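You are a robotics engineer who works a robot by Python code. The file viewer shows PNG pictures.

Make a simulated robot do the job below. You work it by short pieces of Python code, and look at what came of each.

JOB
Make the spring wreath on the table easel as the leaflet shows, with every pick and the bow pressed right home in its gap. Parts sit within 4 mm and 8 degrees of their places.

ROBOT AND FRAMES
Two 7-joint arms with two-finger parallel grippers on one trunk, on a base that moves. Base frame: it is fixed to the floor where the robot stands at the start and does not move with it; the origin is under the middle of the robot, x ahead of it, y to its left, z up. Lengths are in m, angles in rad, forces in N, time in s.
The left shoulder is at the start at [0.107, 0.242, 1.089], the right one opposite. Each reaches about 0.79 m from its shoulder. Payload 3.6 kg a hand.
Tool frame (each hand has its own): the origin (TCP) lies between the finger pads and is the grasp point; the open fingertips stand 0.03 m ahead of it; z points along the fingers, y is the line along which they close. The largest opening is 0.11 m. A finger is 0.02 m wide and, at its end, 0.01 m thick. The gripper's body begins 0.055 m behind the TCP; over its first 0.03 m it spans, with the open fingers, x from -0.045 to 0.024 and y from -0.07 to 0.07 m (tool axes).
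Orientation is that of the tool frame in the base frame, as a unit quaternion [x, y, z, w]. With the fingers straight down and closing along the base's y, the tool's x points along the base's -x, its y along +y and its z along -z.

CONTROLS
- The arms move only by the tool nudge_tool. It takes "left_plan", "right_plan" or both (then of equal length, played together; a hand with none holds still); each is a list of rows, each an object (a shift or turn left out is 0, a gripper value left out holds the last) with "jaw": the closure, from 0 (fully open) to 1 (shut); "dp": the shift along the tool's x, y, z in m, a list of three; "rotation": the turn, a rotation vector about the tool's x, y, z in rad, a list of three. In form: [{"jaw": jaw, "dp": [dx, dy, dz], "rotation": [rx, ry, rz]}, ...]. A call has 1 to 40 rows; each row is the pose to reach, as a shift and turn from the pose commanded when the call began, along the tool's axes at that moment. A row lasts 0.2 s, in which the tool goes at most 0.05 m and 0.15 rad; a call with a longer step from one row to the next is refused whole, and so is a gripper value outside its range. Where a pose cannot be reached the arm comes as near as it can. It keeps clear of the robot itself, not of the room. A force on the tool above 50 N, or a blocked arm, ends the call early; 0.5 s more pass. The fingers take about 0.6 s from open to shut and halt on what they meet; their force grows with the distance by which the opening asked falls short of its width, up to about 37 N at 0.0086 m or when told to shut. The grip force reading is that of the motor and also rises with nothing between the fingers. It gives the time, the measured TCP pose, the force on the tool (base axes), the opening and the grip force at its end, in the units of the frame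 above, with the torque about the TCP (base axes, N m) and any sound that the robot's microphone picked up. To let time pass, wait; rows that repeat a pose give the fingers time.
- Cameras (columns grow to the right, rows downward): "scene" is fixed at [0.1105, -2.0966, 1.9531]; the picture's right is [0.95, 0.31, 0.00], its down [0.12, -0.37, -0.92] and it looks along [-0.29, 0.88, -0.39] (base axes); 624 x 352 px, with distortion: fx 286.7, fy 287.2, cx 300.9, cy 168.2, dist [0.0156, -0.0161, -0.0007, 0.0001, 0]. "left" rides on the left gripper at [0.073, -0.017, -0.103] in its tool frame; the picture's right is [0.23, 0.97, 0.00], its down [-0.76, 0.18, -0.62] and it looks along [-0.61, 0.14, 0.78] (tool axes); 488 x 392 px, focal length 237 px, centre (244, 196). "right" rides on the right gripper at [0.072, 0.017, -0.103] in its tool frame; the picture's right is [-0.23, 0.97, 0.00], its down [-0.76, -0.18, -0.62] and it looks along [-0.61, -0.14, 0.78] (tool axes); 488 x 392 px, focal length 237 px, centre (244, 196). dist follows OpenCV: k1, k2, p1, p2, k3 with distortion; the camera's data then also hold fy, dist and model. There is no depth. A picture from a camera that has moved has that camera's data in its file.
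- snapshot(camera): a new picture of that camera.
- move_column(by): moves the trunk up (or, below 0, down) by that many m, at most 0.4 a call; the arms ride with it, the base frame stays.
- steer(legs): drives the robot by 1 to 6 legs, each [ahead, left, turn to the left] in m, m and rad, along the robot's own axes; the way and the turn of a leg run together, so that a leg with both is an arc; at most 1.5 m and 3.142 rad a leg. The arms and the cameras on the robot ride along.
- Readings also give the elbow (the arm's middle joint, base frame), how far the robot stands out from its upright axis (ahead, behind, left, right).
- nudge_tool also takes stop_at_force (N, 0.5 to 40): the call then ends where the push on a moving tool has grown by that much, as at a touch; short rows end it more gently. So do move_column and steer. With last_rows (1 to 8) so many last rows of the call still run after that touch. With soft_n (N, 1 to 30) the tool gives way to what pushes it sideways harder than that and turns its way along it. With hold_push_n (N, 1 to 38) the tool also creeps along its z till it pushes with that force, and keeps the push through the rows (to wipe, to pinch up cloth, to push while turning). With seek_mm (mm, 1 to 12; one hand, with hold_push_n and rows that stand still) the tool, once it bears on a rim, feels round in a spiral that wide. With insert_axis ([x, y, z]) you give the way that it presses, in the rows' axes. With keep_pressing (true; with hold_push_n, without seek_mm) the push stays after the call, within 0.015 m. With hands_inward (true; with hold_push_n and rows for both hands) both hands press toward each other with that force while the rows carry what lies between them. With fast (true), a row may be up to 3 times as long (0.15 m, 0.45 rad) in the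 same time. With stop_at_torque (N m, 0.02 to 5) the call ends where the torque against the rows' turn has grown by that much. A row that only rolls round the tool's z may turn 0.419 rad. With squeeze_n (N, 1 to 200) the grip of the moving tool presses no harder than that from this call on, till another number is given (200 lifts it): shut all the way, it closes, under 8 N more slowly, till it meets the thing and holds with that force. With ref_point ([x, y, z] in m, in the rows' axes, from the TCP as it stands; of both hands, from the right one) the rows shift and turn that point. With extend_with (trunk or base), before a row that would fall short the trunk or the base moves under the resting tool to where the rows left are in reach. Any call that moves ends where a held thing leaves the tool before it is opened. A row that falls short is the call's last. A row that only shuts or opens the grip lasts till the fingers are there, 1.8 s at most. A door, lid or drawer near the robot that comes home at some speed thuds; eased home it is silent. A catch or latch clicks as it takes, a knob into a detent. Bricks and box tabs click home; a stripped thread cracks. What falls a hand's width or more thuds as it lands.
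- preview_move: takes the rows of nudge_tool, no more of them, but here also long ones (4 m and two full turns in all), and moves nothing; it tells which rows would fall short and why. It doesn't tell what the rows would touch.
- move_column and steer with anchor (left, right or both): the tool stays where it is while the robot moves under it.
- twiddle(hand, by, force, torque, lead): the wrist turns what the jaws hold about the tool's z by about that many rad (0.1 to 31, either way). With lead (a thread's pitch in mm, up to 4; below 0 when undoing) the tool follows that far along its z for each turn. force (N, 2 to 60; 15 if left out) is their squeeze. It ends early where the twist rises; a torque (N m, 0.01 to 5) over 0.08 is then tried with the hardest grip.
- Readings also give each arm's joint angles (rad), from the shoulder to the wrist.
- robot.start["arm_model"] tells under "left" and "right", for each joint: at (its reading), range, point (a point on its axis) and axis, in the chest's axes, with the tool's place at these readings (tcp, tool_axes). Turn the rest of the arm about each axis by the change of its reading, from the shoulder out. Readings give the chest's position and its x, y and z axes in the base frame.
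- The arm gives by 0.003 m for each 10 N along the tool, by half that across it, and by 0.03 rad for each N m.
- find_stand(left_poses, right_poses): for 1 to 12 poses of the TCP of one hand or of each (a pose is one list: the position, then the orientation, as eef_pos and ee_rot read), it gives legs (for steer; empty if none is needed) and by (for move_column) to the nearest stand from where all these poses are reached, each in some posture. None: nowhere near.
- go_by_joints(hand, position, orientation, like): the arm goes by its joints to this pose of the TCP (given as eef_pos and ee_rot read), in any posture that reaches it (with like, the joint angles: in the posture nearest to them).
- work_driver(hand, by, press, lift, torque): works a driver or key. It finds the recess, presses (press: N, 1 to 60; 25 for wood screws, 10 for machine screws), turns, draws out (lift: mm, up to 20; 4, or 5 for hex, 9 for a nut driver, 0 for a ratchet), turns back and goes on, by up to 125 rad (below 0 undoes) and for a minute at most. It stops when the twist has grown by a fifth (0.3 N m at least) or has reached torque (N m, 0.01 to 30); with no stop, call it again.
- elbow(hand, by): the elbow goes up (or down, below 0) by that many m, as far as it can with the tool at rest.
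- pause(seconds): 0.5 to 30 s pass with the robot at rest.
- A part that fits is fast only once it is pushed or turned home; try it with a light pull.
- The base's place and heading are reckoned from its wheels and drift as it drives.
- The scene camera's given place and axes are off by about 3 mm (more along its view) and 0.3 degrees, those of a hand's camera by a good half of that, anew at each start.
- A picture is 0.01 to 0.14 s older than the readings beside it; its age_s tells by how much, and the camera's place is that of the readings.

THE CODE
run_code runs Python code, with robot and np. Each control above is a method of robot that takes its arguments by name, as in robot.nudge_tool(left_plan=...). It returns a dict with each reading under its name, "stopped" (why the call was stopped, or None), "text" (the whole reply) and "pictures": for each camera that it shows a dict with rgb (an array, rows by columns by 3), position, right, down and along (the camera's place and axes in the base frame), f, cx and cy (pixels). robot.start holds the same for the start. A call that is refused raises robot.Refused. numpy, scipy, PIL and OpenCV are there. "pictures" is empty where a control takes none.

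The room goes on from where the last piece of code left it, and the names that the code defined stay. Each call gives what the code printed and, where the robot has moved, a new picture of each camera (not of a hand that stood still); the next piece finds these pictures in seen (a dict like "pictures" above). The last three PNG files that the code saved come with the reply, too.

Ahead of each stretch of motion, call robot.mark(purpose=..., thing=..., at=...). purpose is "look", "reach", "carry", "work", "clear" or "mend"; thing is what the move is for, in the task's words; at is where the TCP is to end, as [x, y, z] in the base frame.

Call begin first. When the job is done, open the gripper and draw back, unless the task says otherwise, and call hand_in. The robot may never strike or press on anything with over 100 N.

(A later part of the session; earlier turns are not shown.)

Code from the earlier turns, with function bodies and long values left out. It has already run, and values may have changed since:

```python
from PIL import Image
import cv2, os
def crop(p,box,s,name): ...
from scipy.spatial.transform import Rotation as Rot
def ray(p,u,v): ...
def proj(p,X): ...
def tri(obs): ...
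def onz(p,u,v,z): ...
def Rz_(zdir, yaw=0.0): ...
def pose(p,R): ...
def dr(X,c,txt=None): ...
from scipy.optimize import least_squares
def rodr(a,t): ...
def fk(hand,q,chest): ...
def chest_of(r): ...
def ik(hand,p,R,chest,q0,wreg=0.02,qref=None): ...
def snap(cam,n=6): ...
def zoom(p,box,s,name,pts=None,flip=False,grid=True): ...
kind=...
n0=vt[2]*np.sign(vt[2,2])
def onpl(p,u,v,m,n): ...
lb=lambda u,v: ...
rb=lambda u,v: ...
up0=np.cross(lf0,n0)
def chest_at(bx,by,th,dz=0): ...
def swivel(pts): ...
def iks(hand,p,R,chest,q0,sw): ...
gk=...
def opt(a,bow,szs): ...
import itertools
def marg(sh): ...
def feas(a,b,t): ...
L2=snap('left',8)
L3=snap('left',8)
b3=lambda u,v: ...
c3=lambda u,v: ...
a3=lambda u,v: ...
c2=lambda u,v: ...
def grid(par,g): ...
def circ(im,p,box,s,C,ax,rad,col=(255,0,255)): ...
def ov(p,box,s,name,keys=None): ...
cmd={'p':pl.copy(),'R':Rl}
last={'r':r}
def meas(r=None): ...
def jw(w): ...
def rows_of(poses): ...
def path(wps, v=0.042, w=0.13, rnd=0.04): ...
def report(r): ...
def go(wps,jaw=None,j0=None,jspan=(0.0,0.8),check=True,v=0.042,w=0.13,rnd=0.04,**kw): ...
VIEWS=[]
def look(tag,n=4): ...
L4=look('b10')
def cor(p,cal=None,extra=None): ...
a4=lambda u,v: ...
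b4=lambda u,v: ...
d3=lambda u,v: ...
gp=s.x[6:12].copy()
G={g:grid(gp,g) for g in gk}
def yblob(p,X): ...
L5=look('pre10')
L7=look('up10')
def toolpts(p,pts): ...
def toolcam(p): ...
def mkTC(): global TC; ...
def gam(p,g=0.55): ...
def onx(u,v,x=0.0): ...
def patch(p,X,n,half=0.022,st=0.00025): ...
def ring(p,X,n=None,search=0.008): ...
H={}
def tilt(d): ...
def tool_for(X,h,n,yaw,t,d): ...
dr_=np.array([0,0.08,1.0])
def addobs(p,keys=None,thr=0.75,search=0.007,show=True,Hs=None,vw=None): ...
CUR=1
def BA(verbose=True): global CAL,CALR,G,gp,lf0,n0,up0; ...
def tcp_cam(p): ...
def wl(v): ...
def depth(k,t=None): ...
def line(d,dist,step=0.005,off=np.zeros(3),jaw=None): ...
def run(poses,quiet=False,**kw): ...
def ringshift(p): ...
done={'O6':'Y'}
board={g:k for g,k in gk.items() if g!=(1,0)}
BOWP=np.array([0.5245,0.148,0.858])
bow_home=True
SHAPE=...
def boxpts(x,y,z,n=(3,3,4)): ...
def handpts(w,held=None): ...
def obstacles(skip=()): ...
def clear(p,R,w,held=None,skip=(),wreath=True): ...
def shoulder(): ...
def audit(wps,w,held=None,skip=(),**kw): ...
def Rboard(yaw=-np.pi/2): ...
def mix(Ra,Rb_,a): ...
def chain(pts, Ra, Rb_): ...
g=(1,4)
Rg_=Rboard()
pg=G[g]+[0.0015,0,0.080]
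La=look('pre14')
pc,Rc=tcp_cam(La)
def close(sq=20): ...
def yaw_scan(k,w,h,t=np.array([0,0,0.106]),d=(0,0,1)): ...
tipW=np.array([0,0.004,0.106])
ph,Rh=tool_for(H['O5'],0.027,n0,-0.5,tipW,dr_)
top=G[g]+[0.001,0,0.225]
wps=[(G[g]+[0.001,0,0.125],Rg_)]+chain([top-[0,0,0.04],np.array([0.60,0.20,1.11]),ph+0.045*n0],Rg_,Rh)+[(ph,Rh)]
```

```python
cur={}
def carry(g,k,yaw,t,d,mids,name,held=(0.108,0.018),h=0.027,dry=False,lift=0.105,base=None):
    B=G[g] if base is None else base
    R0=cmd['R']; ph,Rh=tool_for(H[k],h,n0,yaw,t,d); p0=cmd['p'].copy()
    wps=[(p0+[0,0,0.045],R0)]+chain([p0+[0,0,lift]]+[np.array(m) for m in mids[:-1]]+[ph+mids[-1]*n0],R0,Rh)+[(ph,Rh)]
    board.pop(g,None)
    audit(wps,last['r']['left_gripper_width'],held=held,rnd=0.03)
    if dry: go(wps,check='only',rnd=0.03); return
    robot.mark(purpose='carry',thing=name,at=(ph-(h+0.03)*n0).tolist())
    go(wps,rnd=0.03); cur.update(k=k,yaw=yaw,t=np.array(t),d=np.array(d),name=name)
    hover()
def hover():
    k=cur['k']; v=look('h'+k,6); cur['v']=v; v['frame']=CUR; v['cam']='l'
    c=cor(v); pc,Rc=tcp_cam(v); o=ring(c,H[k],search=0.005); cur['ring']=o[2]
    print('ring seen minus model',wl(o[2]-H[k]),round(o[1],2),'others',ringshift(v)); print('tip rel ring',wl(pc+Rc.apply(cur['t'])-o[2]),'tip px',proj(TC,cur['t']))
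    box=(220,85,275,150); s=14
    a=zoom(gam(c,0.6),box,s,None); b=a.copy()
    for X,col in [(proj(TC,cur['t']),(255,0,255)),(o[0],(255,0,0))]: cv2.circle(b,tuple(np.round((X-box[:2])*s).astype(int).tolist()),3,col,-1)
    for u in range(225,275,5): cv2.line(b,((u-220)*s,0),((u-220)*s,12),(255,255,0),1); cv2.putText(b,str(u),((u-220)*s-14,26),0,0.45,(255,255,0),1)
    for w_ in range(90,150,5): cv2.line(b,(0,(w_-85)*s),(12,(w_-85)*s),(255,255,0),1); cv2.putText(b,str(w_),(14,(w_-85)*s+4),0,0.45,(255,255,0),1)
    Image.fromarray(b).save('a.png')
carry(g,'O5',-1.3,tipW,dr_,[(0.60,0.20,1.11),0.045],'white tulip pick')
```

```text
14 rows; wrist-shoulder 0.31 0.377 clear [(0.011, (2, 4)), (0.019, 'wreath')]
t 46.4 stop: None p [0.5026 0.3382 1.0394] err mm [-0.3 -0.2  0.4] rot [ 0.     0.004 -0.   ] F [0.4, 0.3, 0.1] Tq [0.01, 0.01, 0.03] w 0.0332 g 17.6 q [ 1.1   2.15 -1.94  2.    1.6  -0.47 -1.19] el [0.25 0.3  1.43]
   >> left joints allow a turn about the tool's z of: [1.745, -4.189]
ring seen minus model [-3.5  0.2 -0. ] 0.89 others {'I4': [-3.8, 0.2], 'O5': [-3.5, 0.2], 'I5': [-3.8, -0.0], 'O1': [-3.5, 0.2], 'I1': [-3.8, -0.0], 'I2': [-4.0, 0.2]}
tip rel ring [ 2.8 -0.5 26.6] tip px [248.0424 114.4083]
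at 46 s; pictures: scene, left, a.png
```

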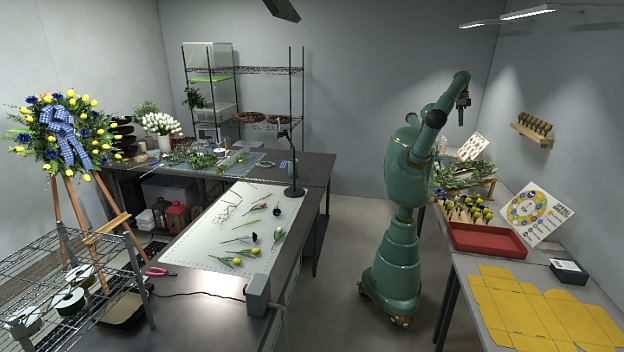

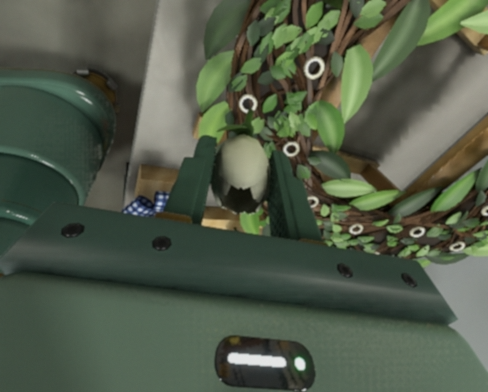

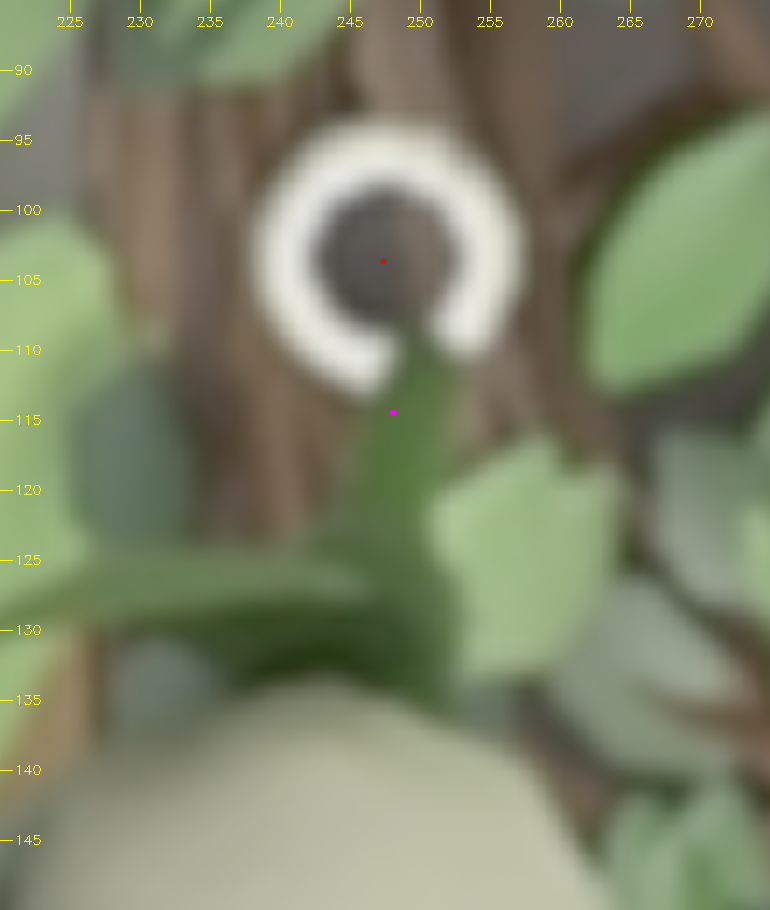

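```python
SEAT=0.0297
def insert(uv,zt,grip=(-0.001,-0.0035,0.01),over=0.007,fmax=24,dry=False,d=None):
    k=cur['k']; v=cur['v']; t=onpl(TC,uv[0],uv[1],np.array([0,0,zt]),np.array([0,0,1.])); d=(t-np.array(grip)) if d is None else np.array(d,float); d=d/np.linalg.norm(d)
    pc,Rc=tcp_cam(v)
    err=cur['ring']-(pc+Rc.apply(t))           # from the tip to the ring, as the camera sees it
    tip0=cmd['p']+cmd['R'].apply(t); goal=tip0+err; h=-err@n0
    a=cmd['R'].apply(d); ax=np.cross(a,-n0); dR=ax/np.linalg.norm(ax)*np.arcsin(np.linalg.norm(ax))
    print('tip',np.round(t*1e3,1),'dir',np.round(d,3),'err',wl(err),'turn',np.round(dR,3))
    hs=np.linspace(h,-SEAT-over,int(np.ceil((h+SEAT+over)/0.005))+1)[1:]; poses=[]
    lat=err+h*n0
    for x in hs:
        f=np.clip((h-x)/(h-0.008),0,1); R=Rot.from_rotvec(dR*f)*cmd['R']; poses.append((tip0+lat*f-(h-x)*n0-R.apply(t),R,None))
    if dry: return
    cur.update(t=t,d=d,goal=goal)
    robot.mark(purpose='work',thing=cur['name']+' into its gap',at=(poses[-1][0]+over*n0).tolist())
    r=run(poses,stop_at_force=fmax,quiet=True)
    if r['stopped']: cmd['p']=poses[-1][0]+n0*((meas(r)[0]-poses[-1][0])@n0)
    report(r); return after()
def after():
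    r=last['r']; F=wl(np.array(r['left_ft_force']))/1e3
    v=look('i'+cur['k'],3); pc,Rc=tcp_cam(v); rs=ringshift(v)
    dep=-(pc+Rc.apply(cur['t'])-H[cur['k']])@n0; dep2=-(meas()[0]+meas()[1].apply(cur['t'])-H[cur['k']])@n0
    print('depth mm',round(dep*1e3,1),round(dep2*1e3,1),'F',np.round(F,1),'rings',rs)
    a=zoom(gam(cor(cur['v']),0.7),(190,90,300,225),5,None); b=zoom(gam(cor(v),0.7),(190,90,300,225),5,None); Image.fromarray(np.hstack([a,b])).save('b.png')
    cur.update(snap='snap' in r['text'],F=F,dep=(dep+dep2)/2); return cur['snap']
insert((250.0,111.2),0.1066)
```

```text
tip [  3.    5.1 106.6] dir [0.041 0.088 0.995] err [ -3.3  -2.6 -25.9] turn [-0.038 -0.002 -0.017]
t 49.4 stop: None p [0.5222 0.3425 0.9841] err mm [-3.   0.1  3.5] rot [ 0.004 -0.002  0.004] F [-2.8, 0.0, 10.3] Tq [-0.11, -0.06, 0.03] w 0.0332 g 17.3 q [ 1.15  1.95 -2.09  1.81  1.69 -0.32 -1.33] el [0.29 0.32 1.4 ]
   >> left joints allow a turn about the tool's z of: [1.571, -5.411]
   >> heard: snap
depth mm 31.3 31.8 F [ 1.6  0.3 10.5] rings {'O4': [-3.3, -1.0], 'I5': [-3.3, -0.8], 'I1': [-1.0, -1.5]}
at 49 s; pictures: scene, left, b.png
```

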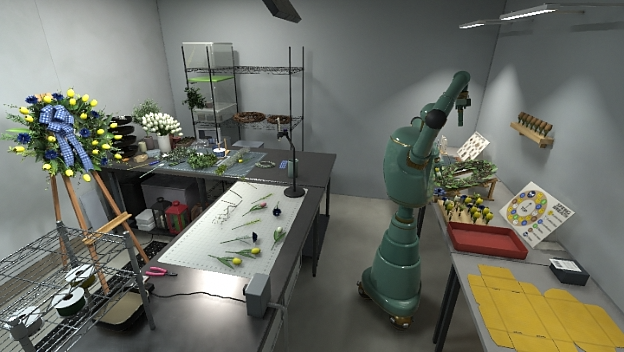

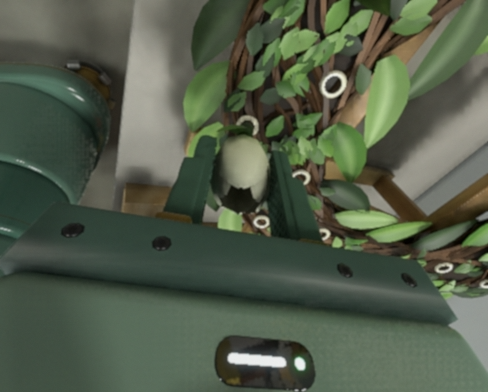

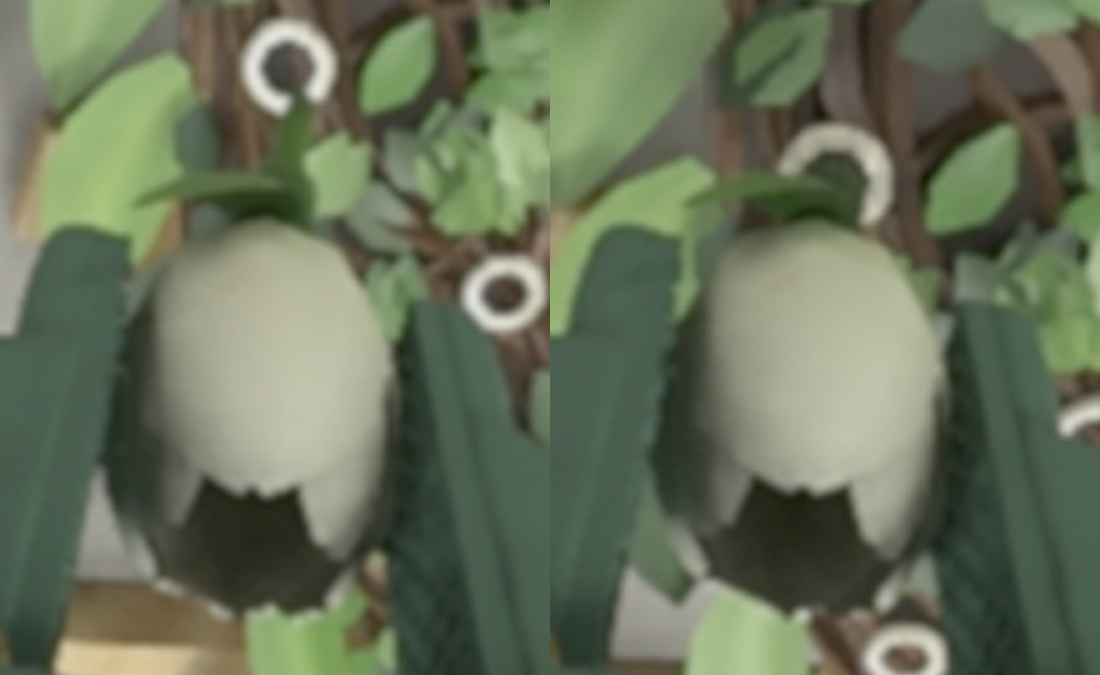

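```python
r=run(line(-n0,0.0035,step=0.002)); after()
```

```text
t 50.0 stop: None p [0.522  0.3423 0.9838] err mm [-4.6 -0.2  6.4] rot [ 0.004 -0.005  0.004] F [-5.0, -0.7, 17.6] Tq [-0.12, -0.1, -0.01] w 0.0332 g 17.4 q [ 1.15  1.95 -2.1   1.81  1.69 -0.31 -1.33] el [0.29 0.31 1.39]
   >> left joints allow a turn about the tool's z of: [1.571, -5.411]
depth mm 32.3 32.0 F [ 2.5 -0.2 18.1] rings {'O4': [-3.8, -0.5], 'I5': [-3.5, -1.0], 'I1': [-2.0, -1.8]}
at 50 s; pictures: scene, b.png
```

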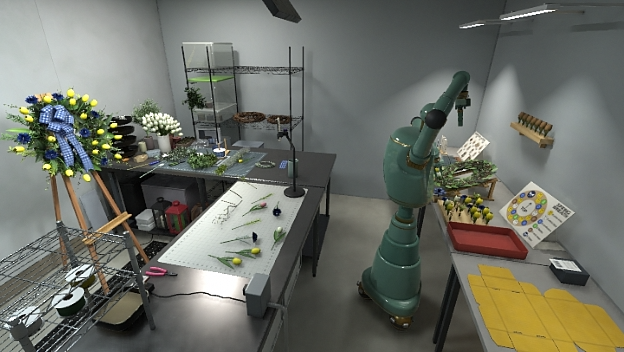

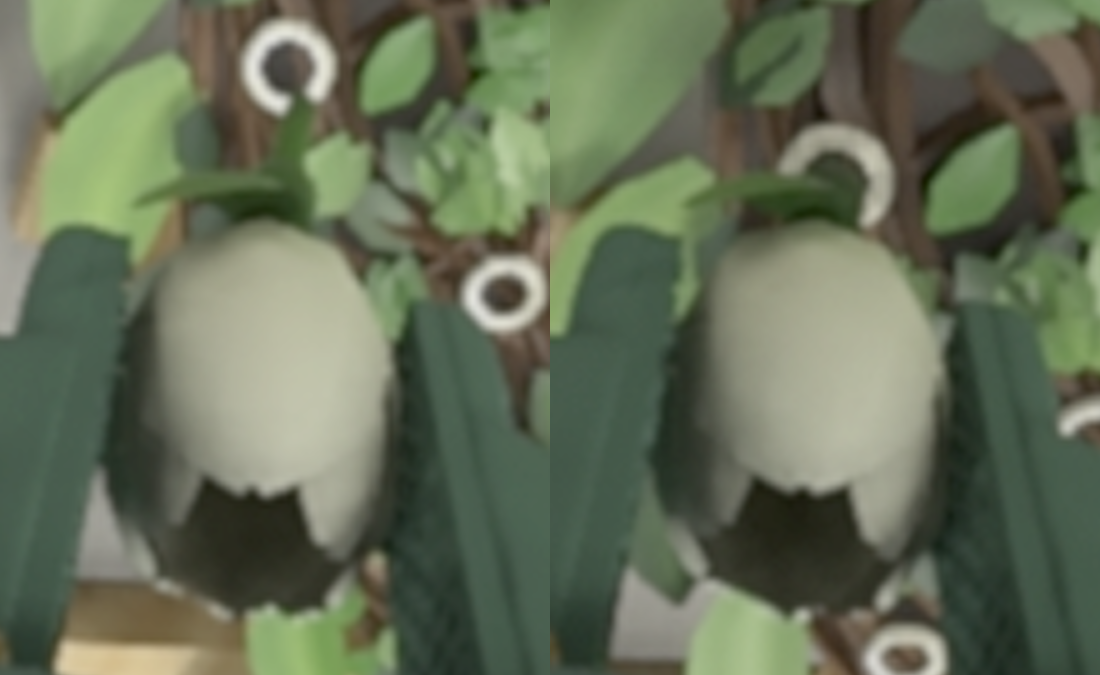

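```python
done['O5']='W'
def ruler(p,g,box,s,B=None):
    im=zoom(gam(p,0.7),box,s,None); box=np.array(box); B=G[g] if B is None else B
    for h in np.arange(0,0.101,0.01):
        u,v=(proj(p,B+[0,0,h])-box[:2])*s; cv2.circle(im,(int(u),int(v)),2,(255,0,255),-1); cv2.putText(im,'%d'%round(h*100),(int(u)+3,int(v)-6),0,0.4,(255,0,255),1)
    return im
Image.fromarray(ruler(cor(La),(3,4),(385,145,488,280),8)).save('a.png')
Image.fromarray(ruler(cor(La),(2,4),(300,125,405,230),9)).save('b.png')
Image.fromarray(ruler(cor(L5),(0,0),(20,85,165,225),7)).save('c.png')
```

```text
at 50 s; pictures: a.png, b.png, c.png
```

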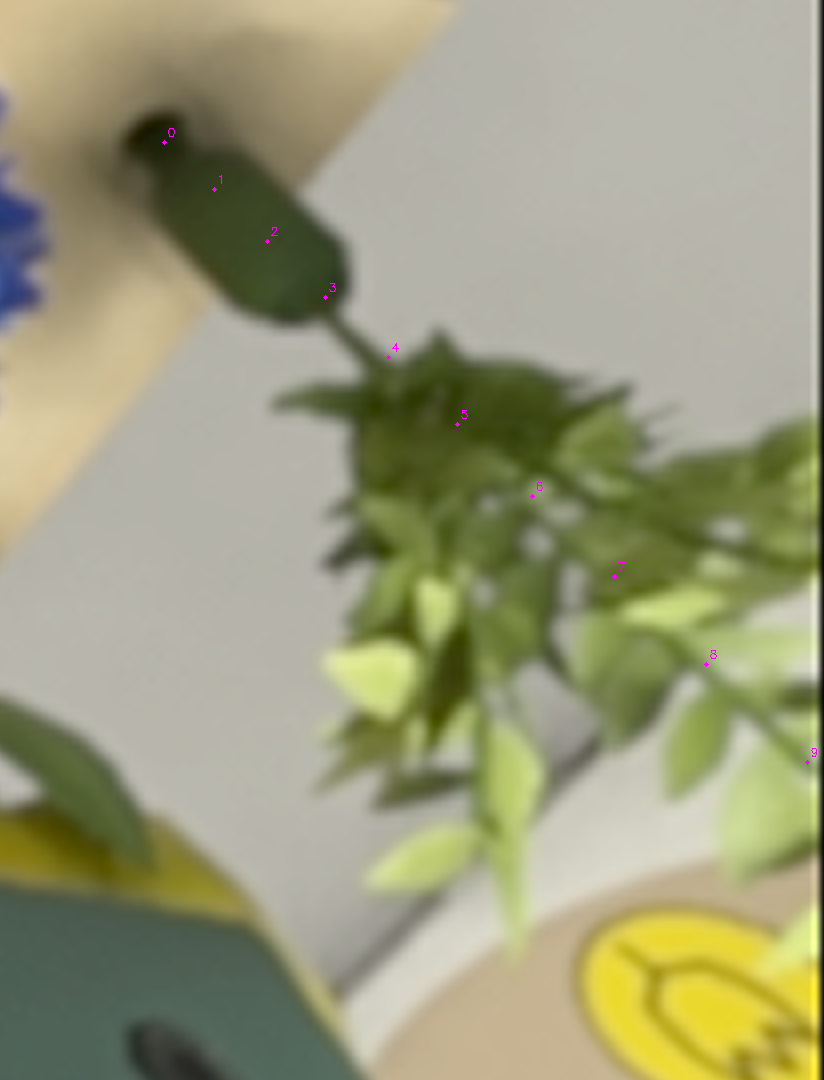

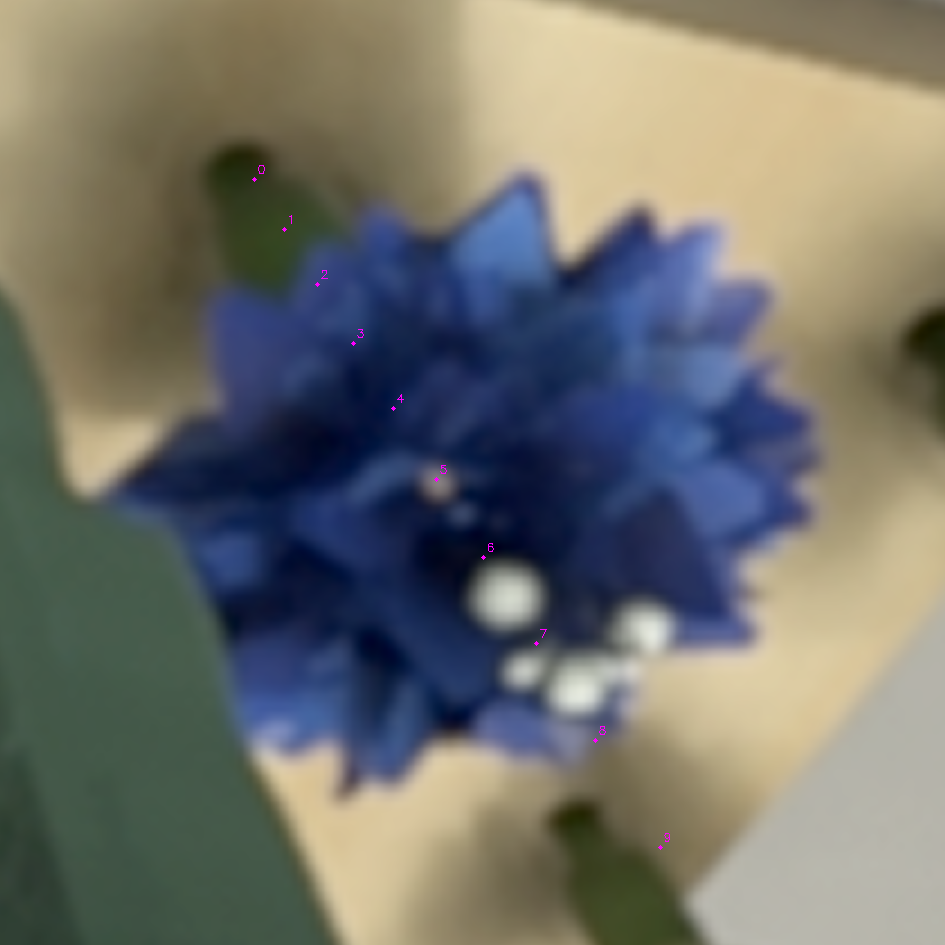

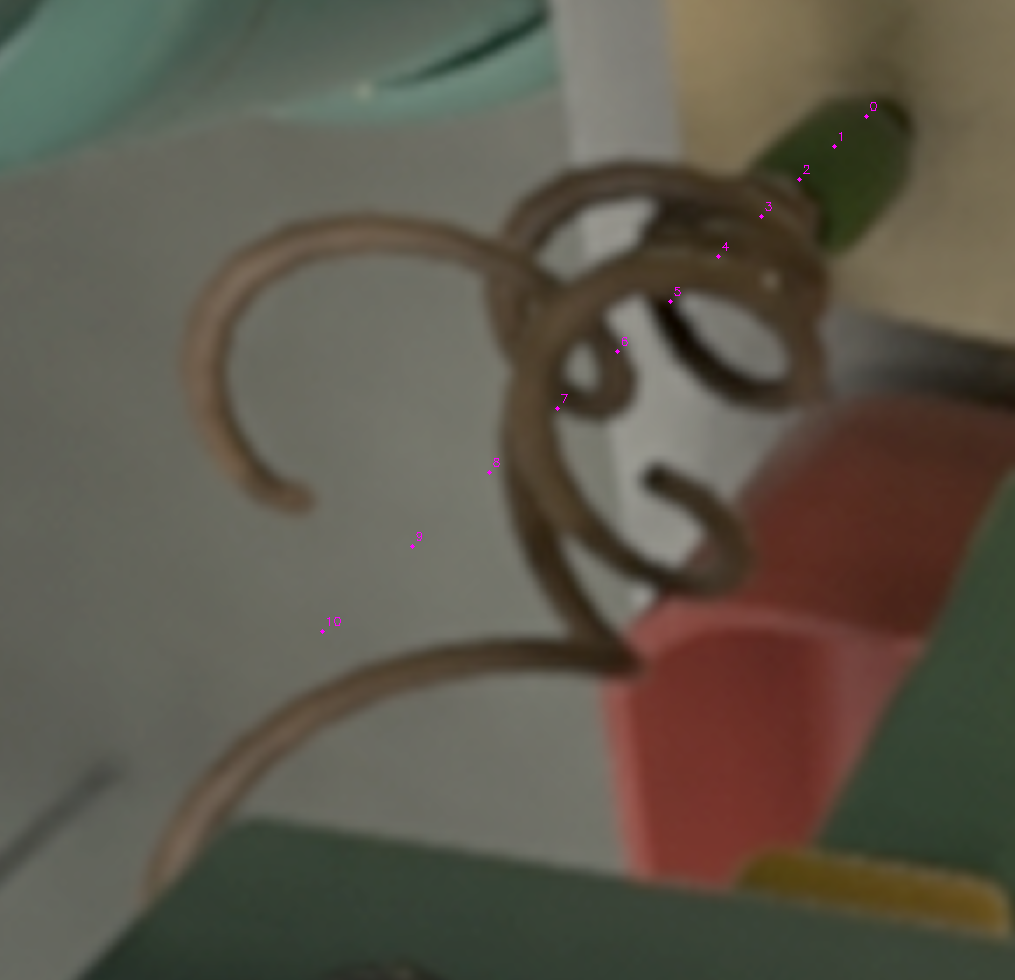

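```python
def release(w):
    F=cur['F'][2]; back=max(F,0)*0.00042
    robot.mark(purpose='clear',thing=cur['name'],at=(cmd['p']+(back+0.08)*n0).tolist())
    ps=line(n0,back,step=0.005); ps.append((ps[-1][0],ps[-1][1],jw(w)))
    r=run(ps); done[cur['k']]=kind[cur['k']]
    v=look('r'+cur['k'],3); pc,Rc=tcp_cam(v); e=((pc-cmd['p'])+(meas()[0]-cmd['p']))/2; print('resync',np.round(e*1e3,1))
    if np.linalg.norm(e)>0.002: cmd['p']=cmd['p']+e*0.7
    Image.fromarray(np.hstack([np.array(Image.open('b.png'))[:,550:],zoom(gam(cor(v),0.7),(190,90,300,225),5,None)])).save('b.png')
def fetch(g,h,yaw,mids,w0,w,name,dx=0.0,up=0.085,above=0.10,stop_above=None,dry=False,base=None):
    B=G[g] if base is None else base
    pg=B+[dx,0,h]; Rg_=Rboard(yaw)
    wps=chain([cmd['p']+up*n0]+[np.array(m) for m in mids]+[pg+[0,0,above]],cmd['R'],Rg_)
    wps+=[(pg+[0,0,stop_above or 0],Rg_)]
    audit(wps,w,skip=(g,cur['k'],'bowp' if base is not None else None),rnd=0.03)
    if dry: go(wps,check='only',rnd=0.03); return
    robot.mark(purpose='reach',thing=name,at=pg.tolist())
    go(wps,jaw=jw(w),j0=jw(w0),jspan=(0.3,0.6),rnd=0.03)
    v=look('pre%s'%(g,)); pc,Rc=tcp_cam(v); print('cam-cmd',np.round((pc-cmd['p'])*1e3,1)); return v
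release(0.052)
g=(3,4)
print(clear(G[g]+[0,0,0.05],Rboard(-np.pi/4),0.08,skip=(g,)),clear(G[g]+[0,0,0.05],Rboard(-3*np.pi/4),0.08,skip=(g,)))
fetch(g,0.05,-3*np.pi/4,[(0.64,0.20,1.10)],0.052,0.08,'fern pick',above=0.13,stop_above=0.085,dry=True)
```

```text
t 51.0 stop: None p [0.5242 0.3431 0.9841] err mm [ 0.7  0.9 -0.2] rot [ 0.003 -0.     0.002] F [0.6, -0.1, 0.1] Tq [0.02, 0.04, 0.02] w 0.0521 g 0.1 q [ 1.15  1.96 -2.09  1.82  1.68 -0.32 -1.32] el [0.29 0.32 1.4 ]
   >> left joints allow a turn about the tool's z of: [1.571, -5.411]
resync [ 0.2  0.3 -0.5]
Traceback (most recent call last):
  File "code49", line 20, in <module>
    release(0.052)
    ~~~~~~~^^^^^^^
  File "code49", line 9, in release
    Image.fromarray(np.hstack([np.array(Image.open('b.png'))[:,550:],zoom(gam(cor(v),0.7),(190,90,300,225),5,None)])).save('b.png')
                    ~~~~~~~~~^^^^^^^^^^^^^^^^^^^^^^^^^^^^^^^^^^^^^^^^^^^^^^^^^^^^^^^^^^^^^^^^^^^^^^^^^^^^^^^^^^^^^^^
ValueError: all the input array dimensions except for the concatenation axis must match exactly, but along dimension 0, the array at index 0 has size 945 and the array at index 1 has size 675
at 51 s; pictures: scene, left
```

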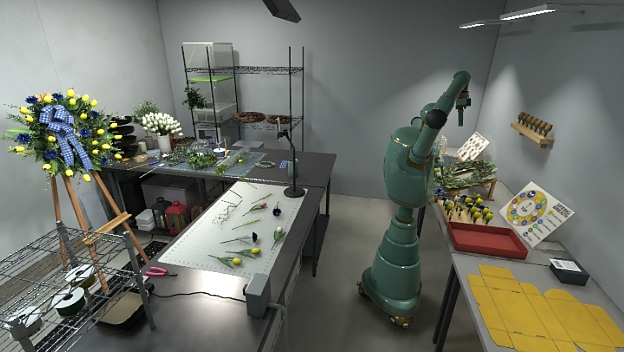

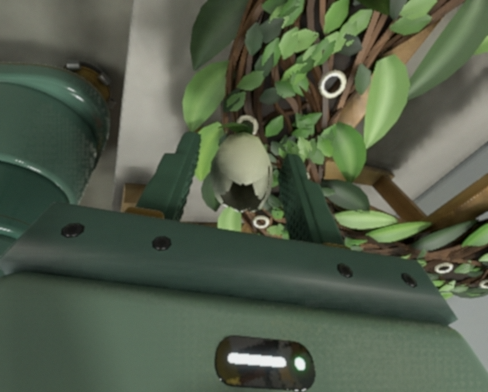

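```python
def release(w):
    F=cur['F'][2]; back=max(F,0)*0.00042
    robot.mark(purpose='clear',thing=cur['name'],at=(cmd['p']+(back+0.08)*n0).tolist())
    ps=line(n0,back,step=0.005); ps.append((ps[-1][0],ps[-1][1],jw(w)))
    r=run(ps); done[cur['k']]=kind[cur['k']]
    v=look('r'+cur['k'],3); pc,Rc=tcp_cam(v); e=((pc-cmd['p'])+(meas()[0]-cmd['p']))/2; print('resync',np.round(e*1e3,1))
    if np.linalg.norm(e)>0.002: cmd['p']=cmd['p']+e*0.7
    Image.fromarray(np.hstack([zoom(gam(cor(x),0.7),(190,90,300,225),3.6,None) for x in (cur['v'],VIEWS[-2],v)])).save('b.png')
g=(3,4)
print(clear(G[g]+[0,0,0.05],Rboard(-np.pi/4),0.08,skip=(g,)),clear(G[g]+[0,0,0.05],Rboard(-3*np.pi/4),0.08,skip=(g,)))
v=fetch(g,0.05,-np.pi/4,[(0.64,0.20,1.10)],0.052,0.08,'fern pick',above=0.13,stop_above=0.085)
Image.fromarray(ruler(cor(v),g,(140,50,350,230),5)).save('a.png')
```

```text
(0.0, 'wreath') (0.0, 'wreath')
15 rows; wrist-shoulder 0.333 0.474 clear [(0.014, 'wreath'), (0.023, 'wreath'), (0.024, (3, 3)), (0.017, (3, 3))]
t 54.6 stop: None p [0.7644 0.0982 0.9929] err mm [ 0.6  0.6 -0.3] rot [ 0.001 -0.003 -0.001] F [0.4, 0.3, 0.3] Tq [-0.03, 0.01, -0.02] w 0.0799 g 0.1 q [ 0.95  1.04 -1.26  1.52  1.71 -1.54  0.37] el [0.52 0.24 1.27]
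   >> left joints allow a turn about the tool's z of: [3.316, -2.618]
cam-cmd [ 0.9 -0.5  0.3]
at 55 s; pictures: scene, left, a.png
```

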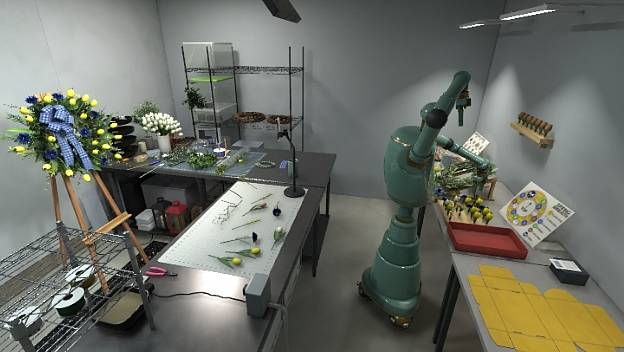

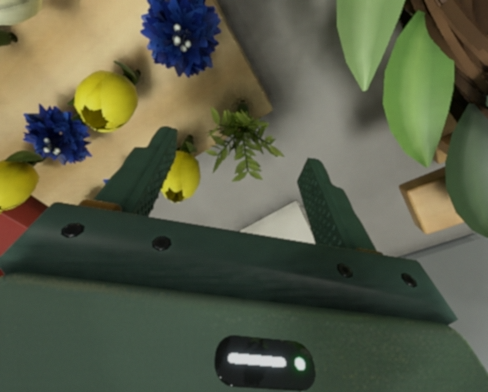

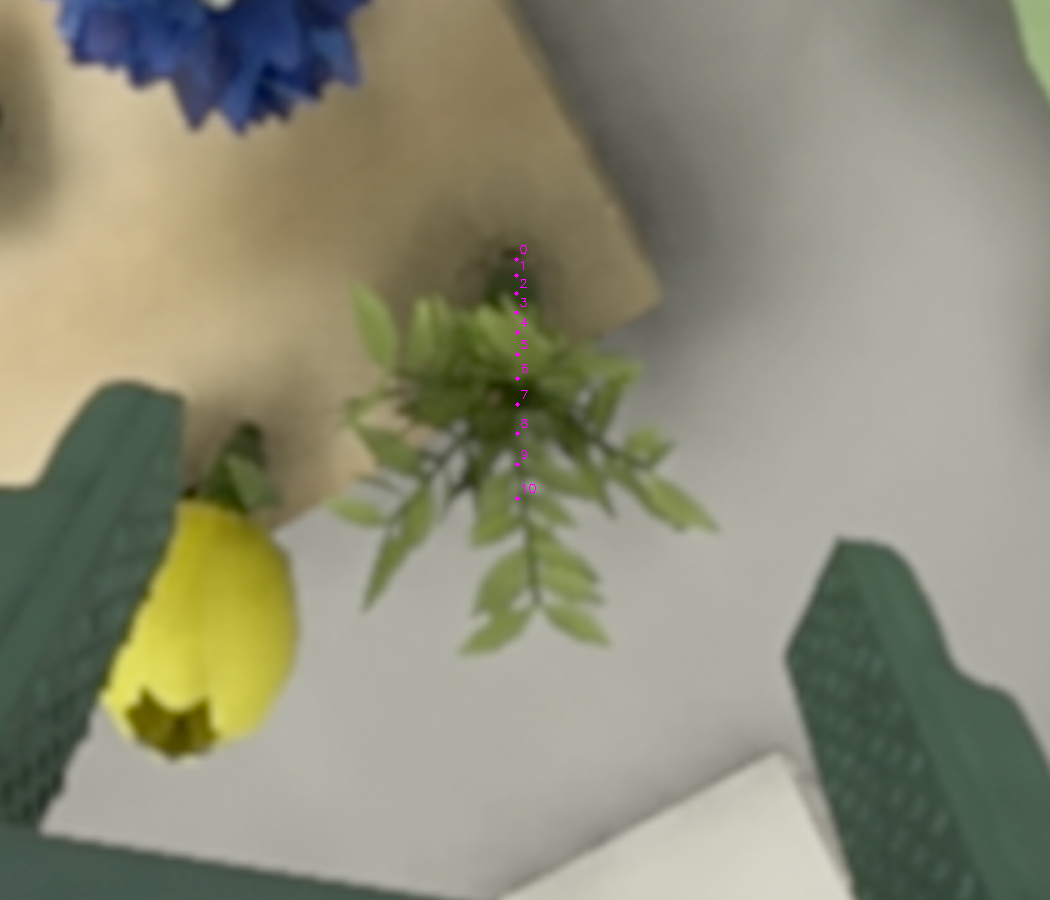

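```python
Lf=v
def wcoord(X):
    c=WC; d=X-c; h=d@n0; return np.round([np.linalg.norm(d-h*n0),h],3)
A=np.array([H[k] for k in H if k[0]=='O']); s=least_squares(lambda x:np.r_[np.linalg.norm(A-x[:3],axis=1)-x[3],(x[:3]-A[0])@n0*10],np.r_[A.mean(0),0.19]); WC=s.x[:3]; print(s.x,wcoord(H['I3']))
for uv in [(365,92),(427,165)]:
    o,d=ray(cor(Lf),*uv)
    for z in (0.96,0.98,1.0): X=o+d*(z-o[2])/d[2]; print(uv,X,wcoord(X),(proj(cor(L2),X)-[322,0])*6)
zoom(cor(L2),(322,60,400,160),9,'a.png'); zoom(gam(cor(Lf)),(320,0,488,240),4,'b.png')
```

```text
[0.7132 0.408  0.9894 0.1885] [0.141 0.   ]
(365, 92) [0.7629 0.1739 0.96  ] [ 0.238 -0.038] [ 48.9988 629.3502]
(365, 92) [0.7536 0.1677 0.98  ] [ 0.243 -0.016] [ 50.9589 630.4318]
(365, 92) [0.7444 0.1615 1.    ] [0.249 0.006] [ 53.0291 631.5741]
(427, 165) [0.8307 0.2026 0.96  ] [ 0.229 -0.067] [ 55.8556 746.1535]
(427, 165) [0.8117 0.1922 0.98  ] [ 0.234 -0.04 ] [ 56.918  733.7618]
(427, 165) [0.7926 0.1819 1.    ] [ 0.239 -0.014] [ 58.0583 720.4625]
at 55 s; pictures: a.png, b.png
```

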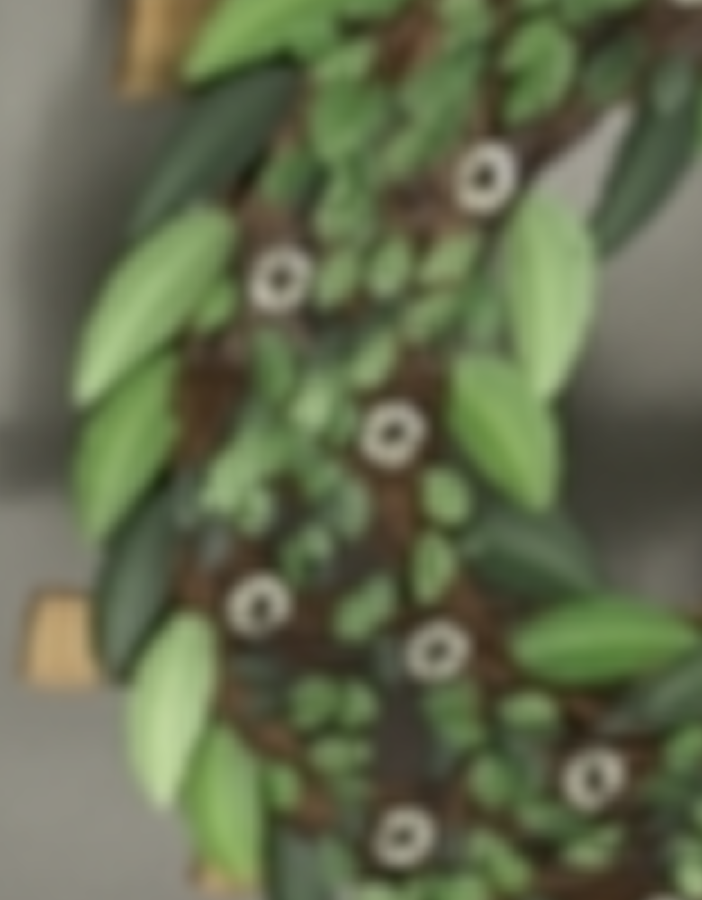

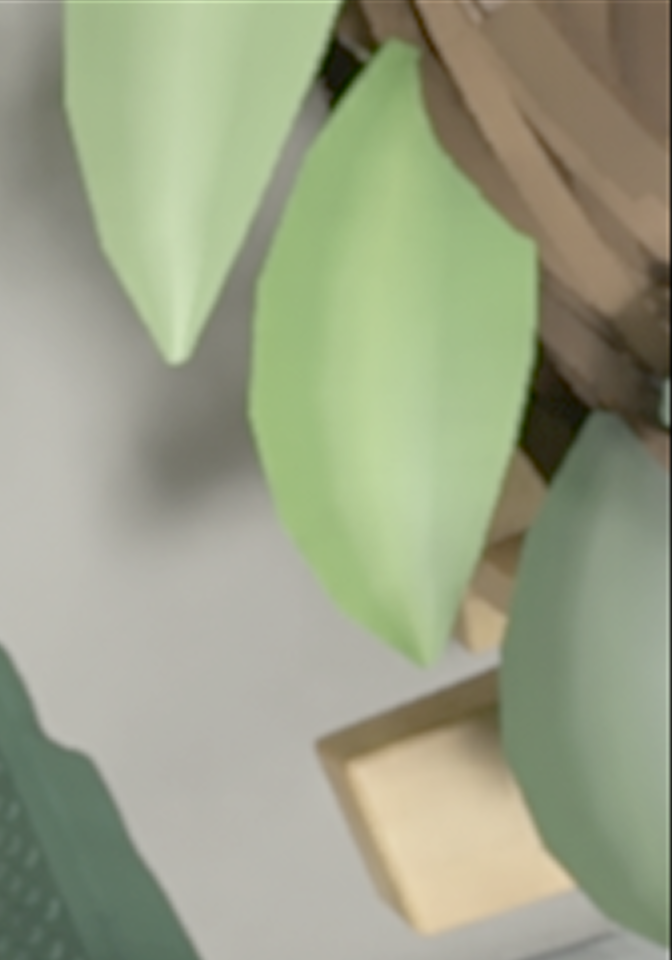

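```python
SHAPE.update(B=(0.04,0.075,0.024),Y=(0.04,0.098,0.022),W=(0.04,0.098,0.023),G=(0.04,0.10,0.031))
def clear(p,R,w,held=None,skip=(),wreath=True,all_=False):
    X=p+R.apply(handpts(w,held)); res=[]
    for k,B,a,(h0,h1,rad) in obstacles(skip):
        d=X-B; h=d@a; rr=np.linalg.norm(d-np.outer(h,a),axis=1)
        d1=np.maximum(rr-rad,0); d2=np.maximum(np.maximum(h-h1,h0-h),0); dd=np.where((d1>0)|(d2>0),np.hypot(d1,d2),np.maximum(rr-rad,h-h1))
        dd=np.minimum(dd,np.hypot(np.maximum(rr-0.007,0),np.maximum(h-h0,0))); res.append((round(float(dd.min()),3),k))
    if wreath:
        d=X-WC; h=d@n0; rr=np.linalg.norm(d-np.outer(h,n0),axis=1)
        d1=np.hypot(np.maximum(np.abs(rr-0.165)-0.045,0),np.maximum(h-0.005,0)); d2=np.hypot(np.maximum(np.abs(rr-0.165)-0.078,0),np.maximum(np.maximum(h+0.008,-0.07-h),0))
        res.append((round(float(min(d1.min(),d2.min())),3),'wreath'))
    res.sort(key=lambda x:x[0]); return res[:3] if all_ else res[0]
for h in (0.05,0.06,0.07):
    for y in (-45,-55,-60,-65,-75,60,75,90): print(h,y,clear(G[g]+[0,0,h],Rboard(np.radians(y)),0.068,skip=(g,),all_=True))
```

```text
0.05 -45 [(0.007, (3, 3)), (0.008, 'wreath'), (0.011, (2, 3))]
0.05 -55 [(0.007, (3, 3)), (0.009, (2, 4)), (0.009, 'wreath')]
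0.05 -60 [(0.005, (2, 4)), (0.006, 'wreath'), (0.007, (3, 3))]
0.05 -65 [(0.002, (2, 4)), (0.003, 'wreath'), (0.007, (3, 3))]
0.05 -75 [(-0.003, (2, 4)), (0.0, 'wreath'), (0.007, (2, 3))]
0.05 60 [(0.0, 'wreath'), (0.005, (2, 4)), (0.015, (3, 3))]
0.05 75 [(-0.003, (2, 4)), (0.011, 'wreath'), (0.021, (3, 3))]
0.05 90 [(-0.002, (2, 4)), (0.023, (2, 3)), (0.023, (3, 3))]
0.06 -45 [(0.009, 'wreath'), (0.015, (3, 3)), (0.018, (2, 4))]
0.06 -55 [(0.009, (2, 4)), (0.014, 'wreath'), (0.017, (3, 3))]
0.06 -60 [(0.005, (2, 4)), (0.009, 'wreath'), (0.017, (3, 3))]
0.06 -65 [(0.002, (2, 4)), (0.005, 'wreath'), (0.017, (3, 3))]
0.06 -75 [(-0.003, (2, 4)), (0.003, 'wreath'), (0.017, (2, 3))]
0.06 60 [(0.0, 'wreath'), (0.005, (2, 4)), (0.021, (3, 3))]
0.06 75 [(-0.003, (2, 4)), (0.013, 'wreath'), (0.026, (3, 3))]
0.06 90 [(-0.002, (2, 4)), (0.025, 'wreath'), (0.028, (2, 3))]
0.07 -45 [(0.01, 'wreath'), (0.015, (3, 3)), (0.018, (2, 4))]
0.07 -55 [(0.009, (2, 4)), (0.018, 'wreath'), (0.023, (3, 3))]
0.07 -60 [(0.005, (2, 4)), (0.017, 'wreath'), (0.025, (2, 3))]
0.07 -65 [(0.002, (2, 4)), (0.013, 'wreath'), (0.026, (2, 3))]
0.07 -75 [(-0.003, (2, 4)), (0.006, 'wreath'), (0.027, (2, 3))]
0.07 60 [(0.005, (2, 4)), (0.006, 'wreath'), (0.026, (3, 3))]
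0.07 75 [(-0.003, (2, 4)), (0.016, 'wreath'), (0.033, (3, 3))]
0.07 90 [(-0.002, (2, 4)), (0.025, 'wreath'), (0.035, (2, 3))]
at 55 s; pictures: none, as the robot has not moved
```

```python
Rg_=Rboard(np.radians(-50)); pg=G[g]+[-0.0008,0.0005,0.052]; p0=cmd['p'].copy(); R0=cmd['R']
ps=[(p0+(pg-p0)*(i+1)/17,mix(R0,Rg_,min(1,(i+1)/2)),jw(0.068)) for i in range(17)]
robot.mark(purpose='reach',thing='fern pick',at=pg.tolist())
r=run(ps,stop_at_force=2.5)
v1=look('pre34b')
if not r['stopped']:
    r=close(10); v2=look('g34')
    Image.fromarray(np.hstack([zoom(gam(x,0.7),(150,60,340,240),3.2,None) for x in (v1,v2)])).save('a.png')
```

```text
t 56.4 stop: stopped in row 7 (left hand): the force on the tool changed by as much as was asked; the commanded pose now lies on the row's line, as far along as the tool got p [0.7636 0.0984 0.9686] err mm [0.  0.6 0. ] rot [0.003 0.003 0.003] F [-0.1, 1.0, 0.8] Tq [0.01, 0.0, 0.0] w 0.0678 g 0.3 q [ 0.91  1.   -1.26  1.47  1.66 -1.49  0.24] el [0.52 0.23 1.26]
   >> left joints allow a turn about the tool's z of: [3.142, -2.793]
   >> stopped in row 7 (left hand): the force on the tool changed by as much as was asked; the commanded pose now lies on the row's line, as far along as the tool got
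at 56 s; pictures: scene, left
```

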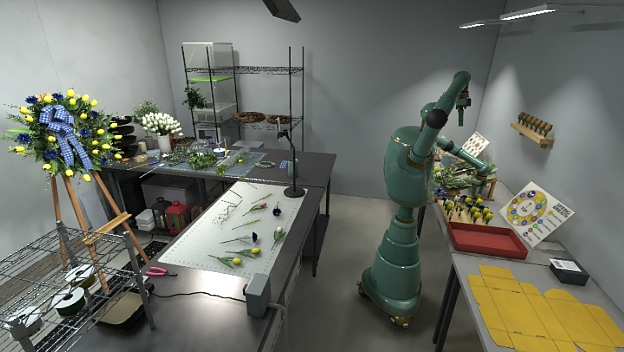

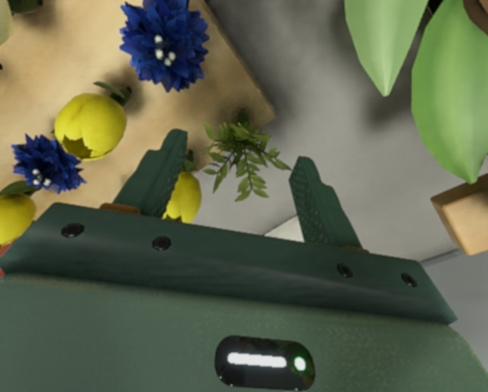

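```python
zoom(gam(cor(v1),0.7),(165,95,325,215),7,'a.png'); zoom(gam(cor(Lf),0.7),(185,85,305,195),8,'b.png')
```

```text
at 56 s; pictures: a.png, b.png
```

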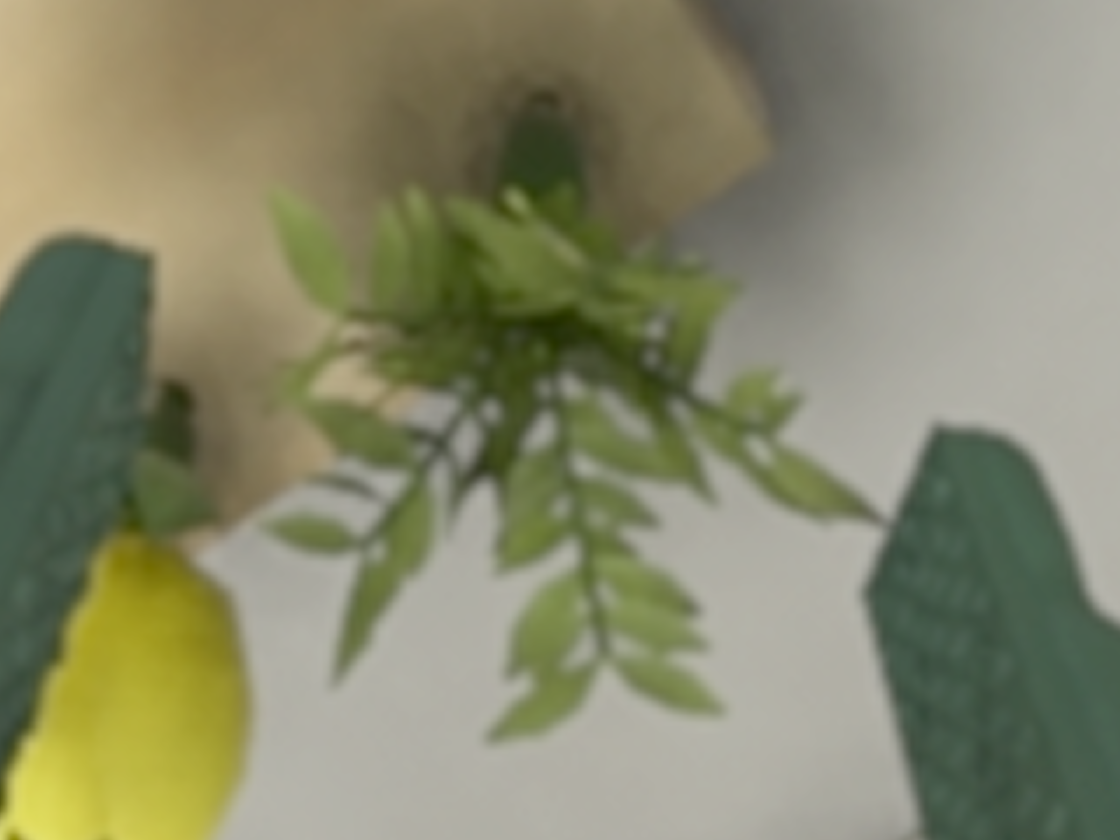

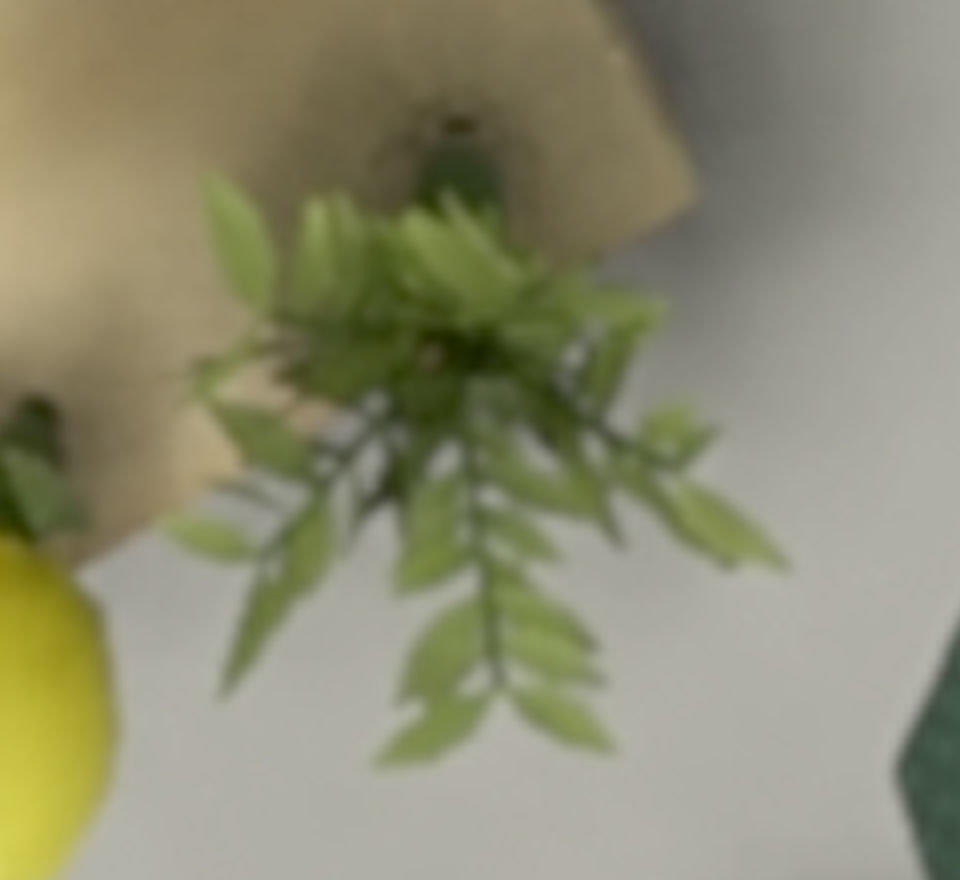

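```python
def rel(p,g): q=dict(cor(p)); q['position']=q['position']-G[g]; return q
f3=lambda u,v:(rel(L3,(1,1)),155+u/6.5,60+v/6.5); f4=lambda u,v:(rel(L4,(1,1)),110+u/5.5,v/5.5)
fv=lambda u,v:(rel(Lf,(3,4)),185+u/8,85+v/8); fa=lambda u,v:(rel(La,(3,4)),385+u/8,145+v/8)
FT={'A1':[f3(412,355),f4(868,472),fv(222,695)],'A2':[f3(465,250),f4(742,385),fv(158,524)],'B1':[f3(455,452),f4(988,417),fv(373,767)],'B2':[f3(565,535),f4(1140,237),fv(617,751)],
'C1':[f3(692,520),fv(792,570)],'C2':[f3(722,428),fv(719,430)],'D1':[f3(641,137),f4(597,107),fv(210,173)],'D2':[f3(520,213),f4(680,283),fv(190,365)],'E1':[f3(770,358),fv(668,305)],'E2':[f3(725,238),fv(445,190)]}
FP={}
for k,o in FT.items():
    X,e=tri(o); FP[k]=X; print(k,np.round(X*1e3,1),round(np.hypot(*X[:2])*1e3,1),round(np.degrees(np.arctan2(X[1],X[0]))),e)
a=zoom(gam(cor(La),0.7),(385,145,488,280),5,None,pts={k:X+G[(3,4)] for k,X in FP.items()})
b=zoom(gam(cor(L5),0.7),(185,0,375,135),5,None,pts={k:X+G[(1,1)] for k,X in FP.items()})
Image.fromarray(np.hstack([a,b])).save('a.png')
zoom(gam(cor(L7),0.7),(215,0,305,70),10,'b.png',pts={k:X+G[(1,1)] for k,X in FP.items()})
```

```text
A1 [ 14.  -33.9  84.8] 36.7 -67 [array([-0.1, -1.5]), array([ 0.7, -0.8]), array([0.5, 1.5])]
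A2 [ -4.3 -29.6  84.1] 29.9 -98 [array([ 0.2, -1.3]), array([ 0.8, -0.5]), array([0.2, 1.3])]
B1 [ 25.2 -22.9  90.2] 34.1 -42 [array([ 0.2, -1.8]), array([ 1., -0.]), array([0.7, 1.5])]
B2 [33.6 -0.9 91.3] 33.6 -2 [array([ 0.3, -1.7]), array([1.1, 0.4]), array([0.8, 1.3])]
C1 [28.7 20.7 82.2] 35.4 36 [array([-0.1, -1.3]), array([1.5, 1.3])]
C2 [11.6 19.9 82.8] 23.0 60 [array([-0. , -0.8]), array([0.9, 0.9])]
D1 [-28.4  -8.3  83.8] 29.6 -164 [array([ 0.4, -1.5]), array([ 0.4, -0.4]), array([0.7, 1.8])]
D2 [-13.3 -21.7  79. ] 25.5 -121 [array([ 1.6, -3.3]), array([ 3. , -0.4]), array([-0.7,  3.3])]
E1 [-4.7 21.2 91.8] 21.7 103 [array([ 0.1, -0.8]), array([0.8, 0.9])]
E2 [-19.    8.7  86.2] 20.9 155 [array([ 0.3, -1.3]), array([1.1, 1.7])]
at 56 s; pictures: a.png, b.png
```

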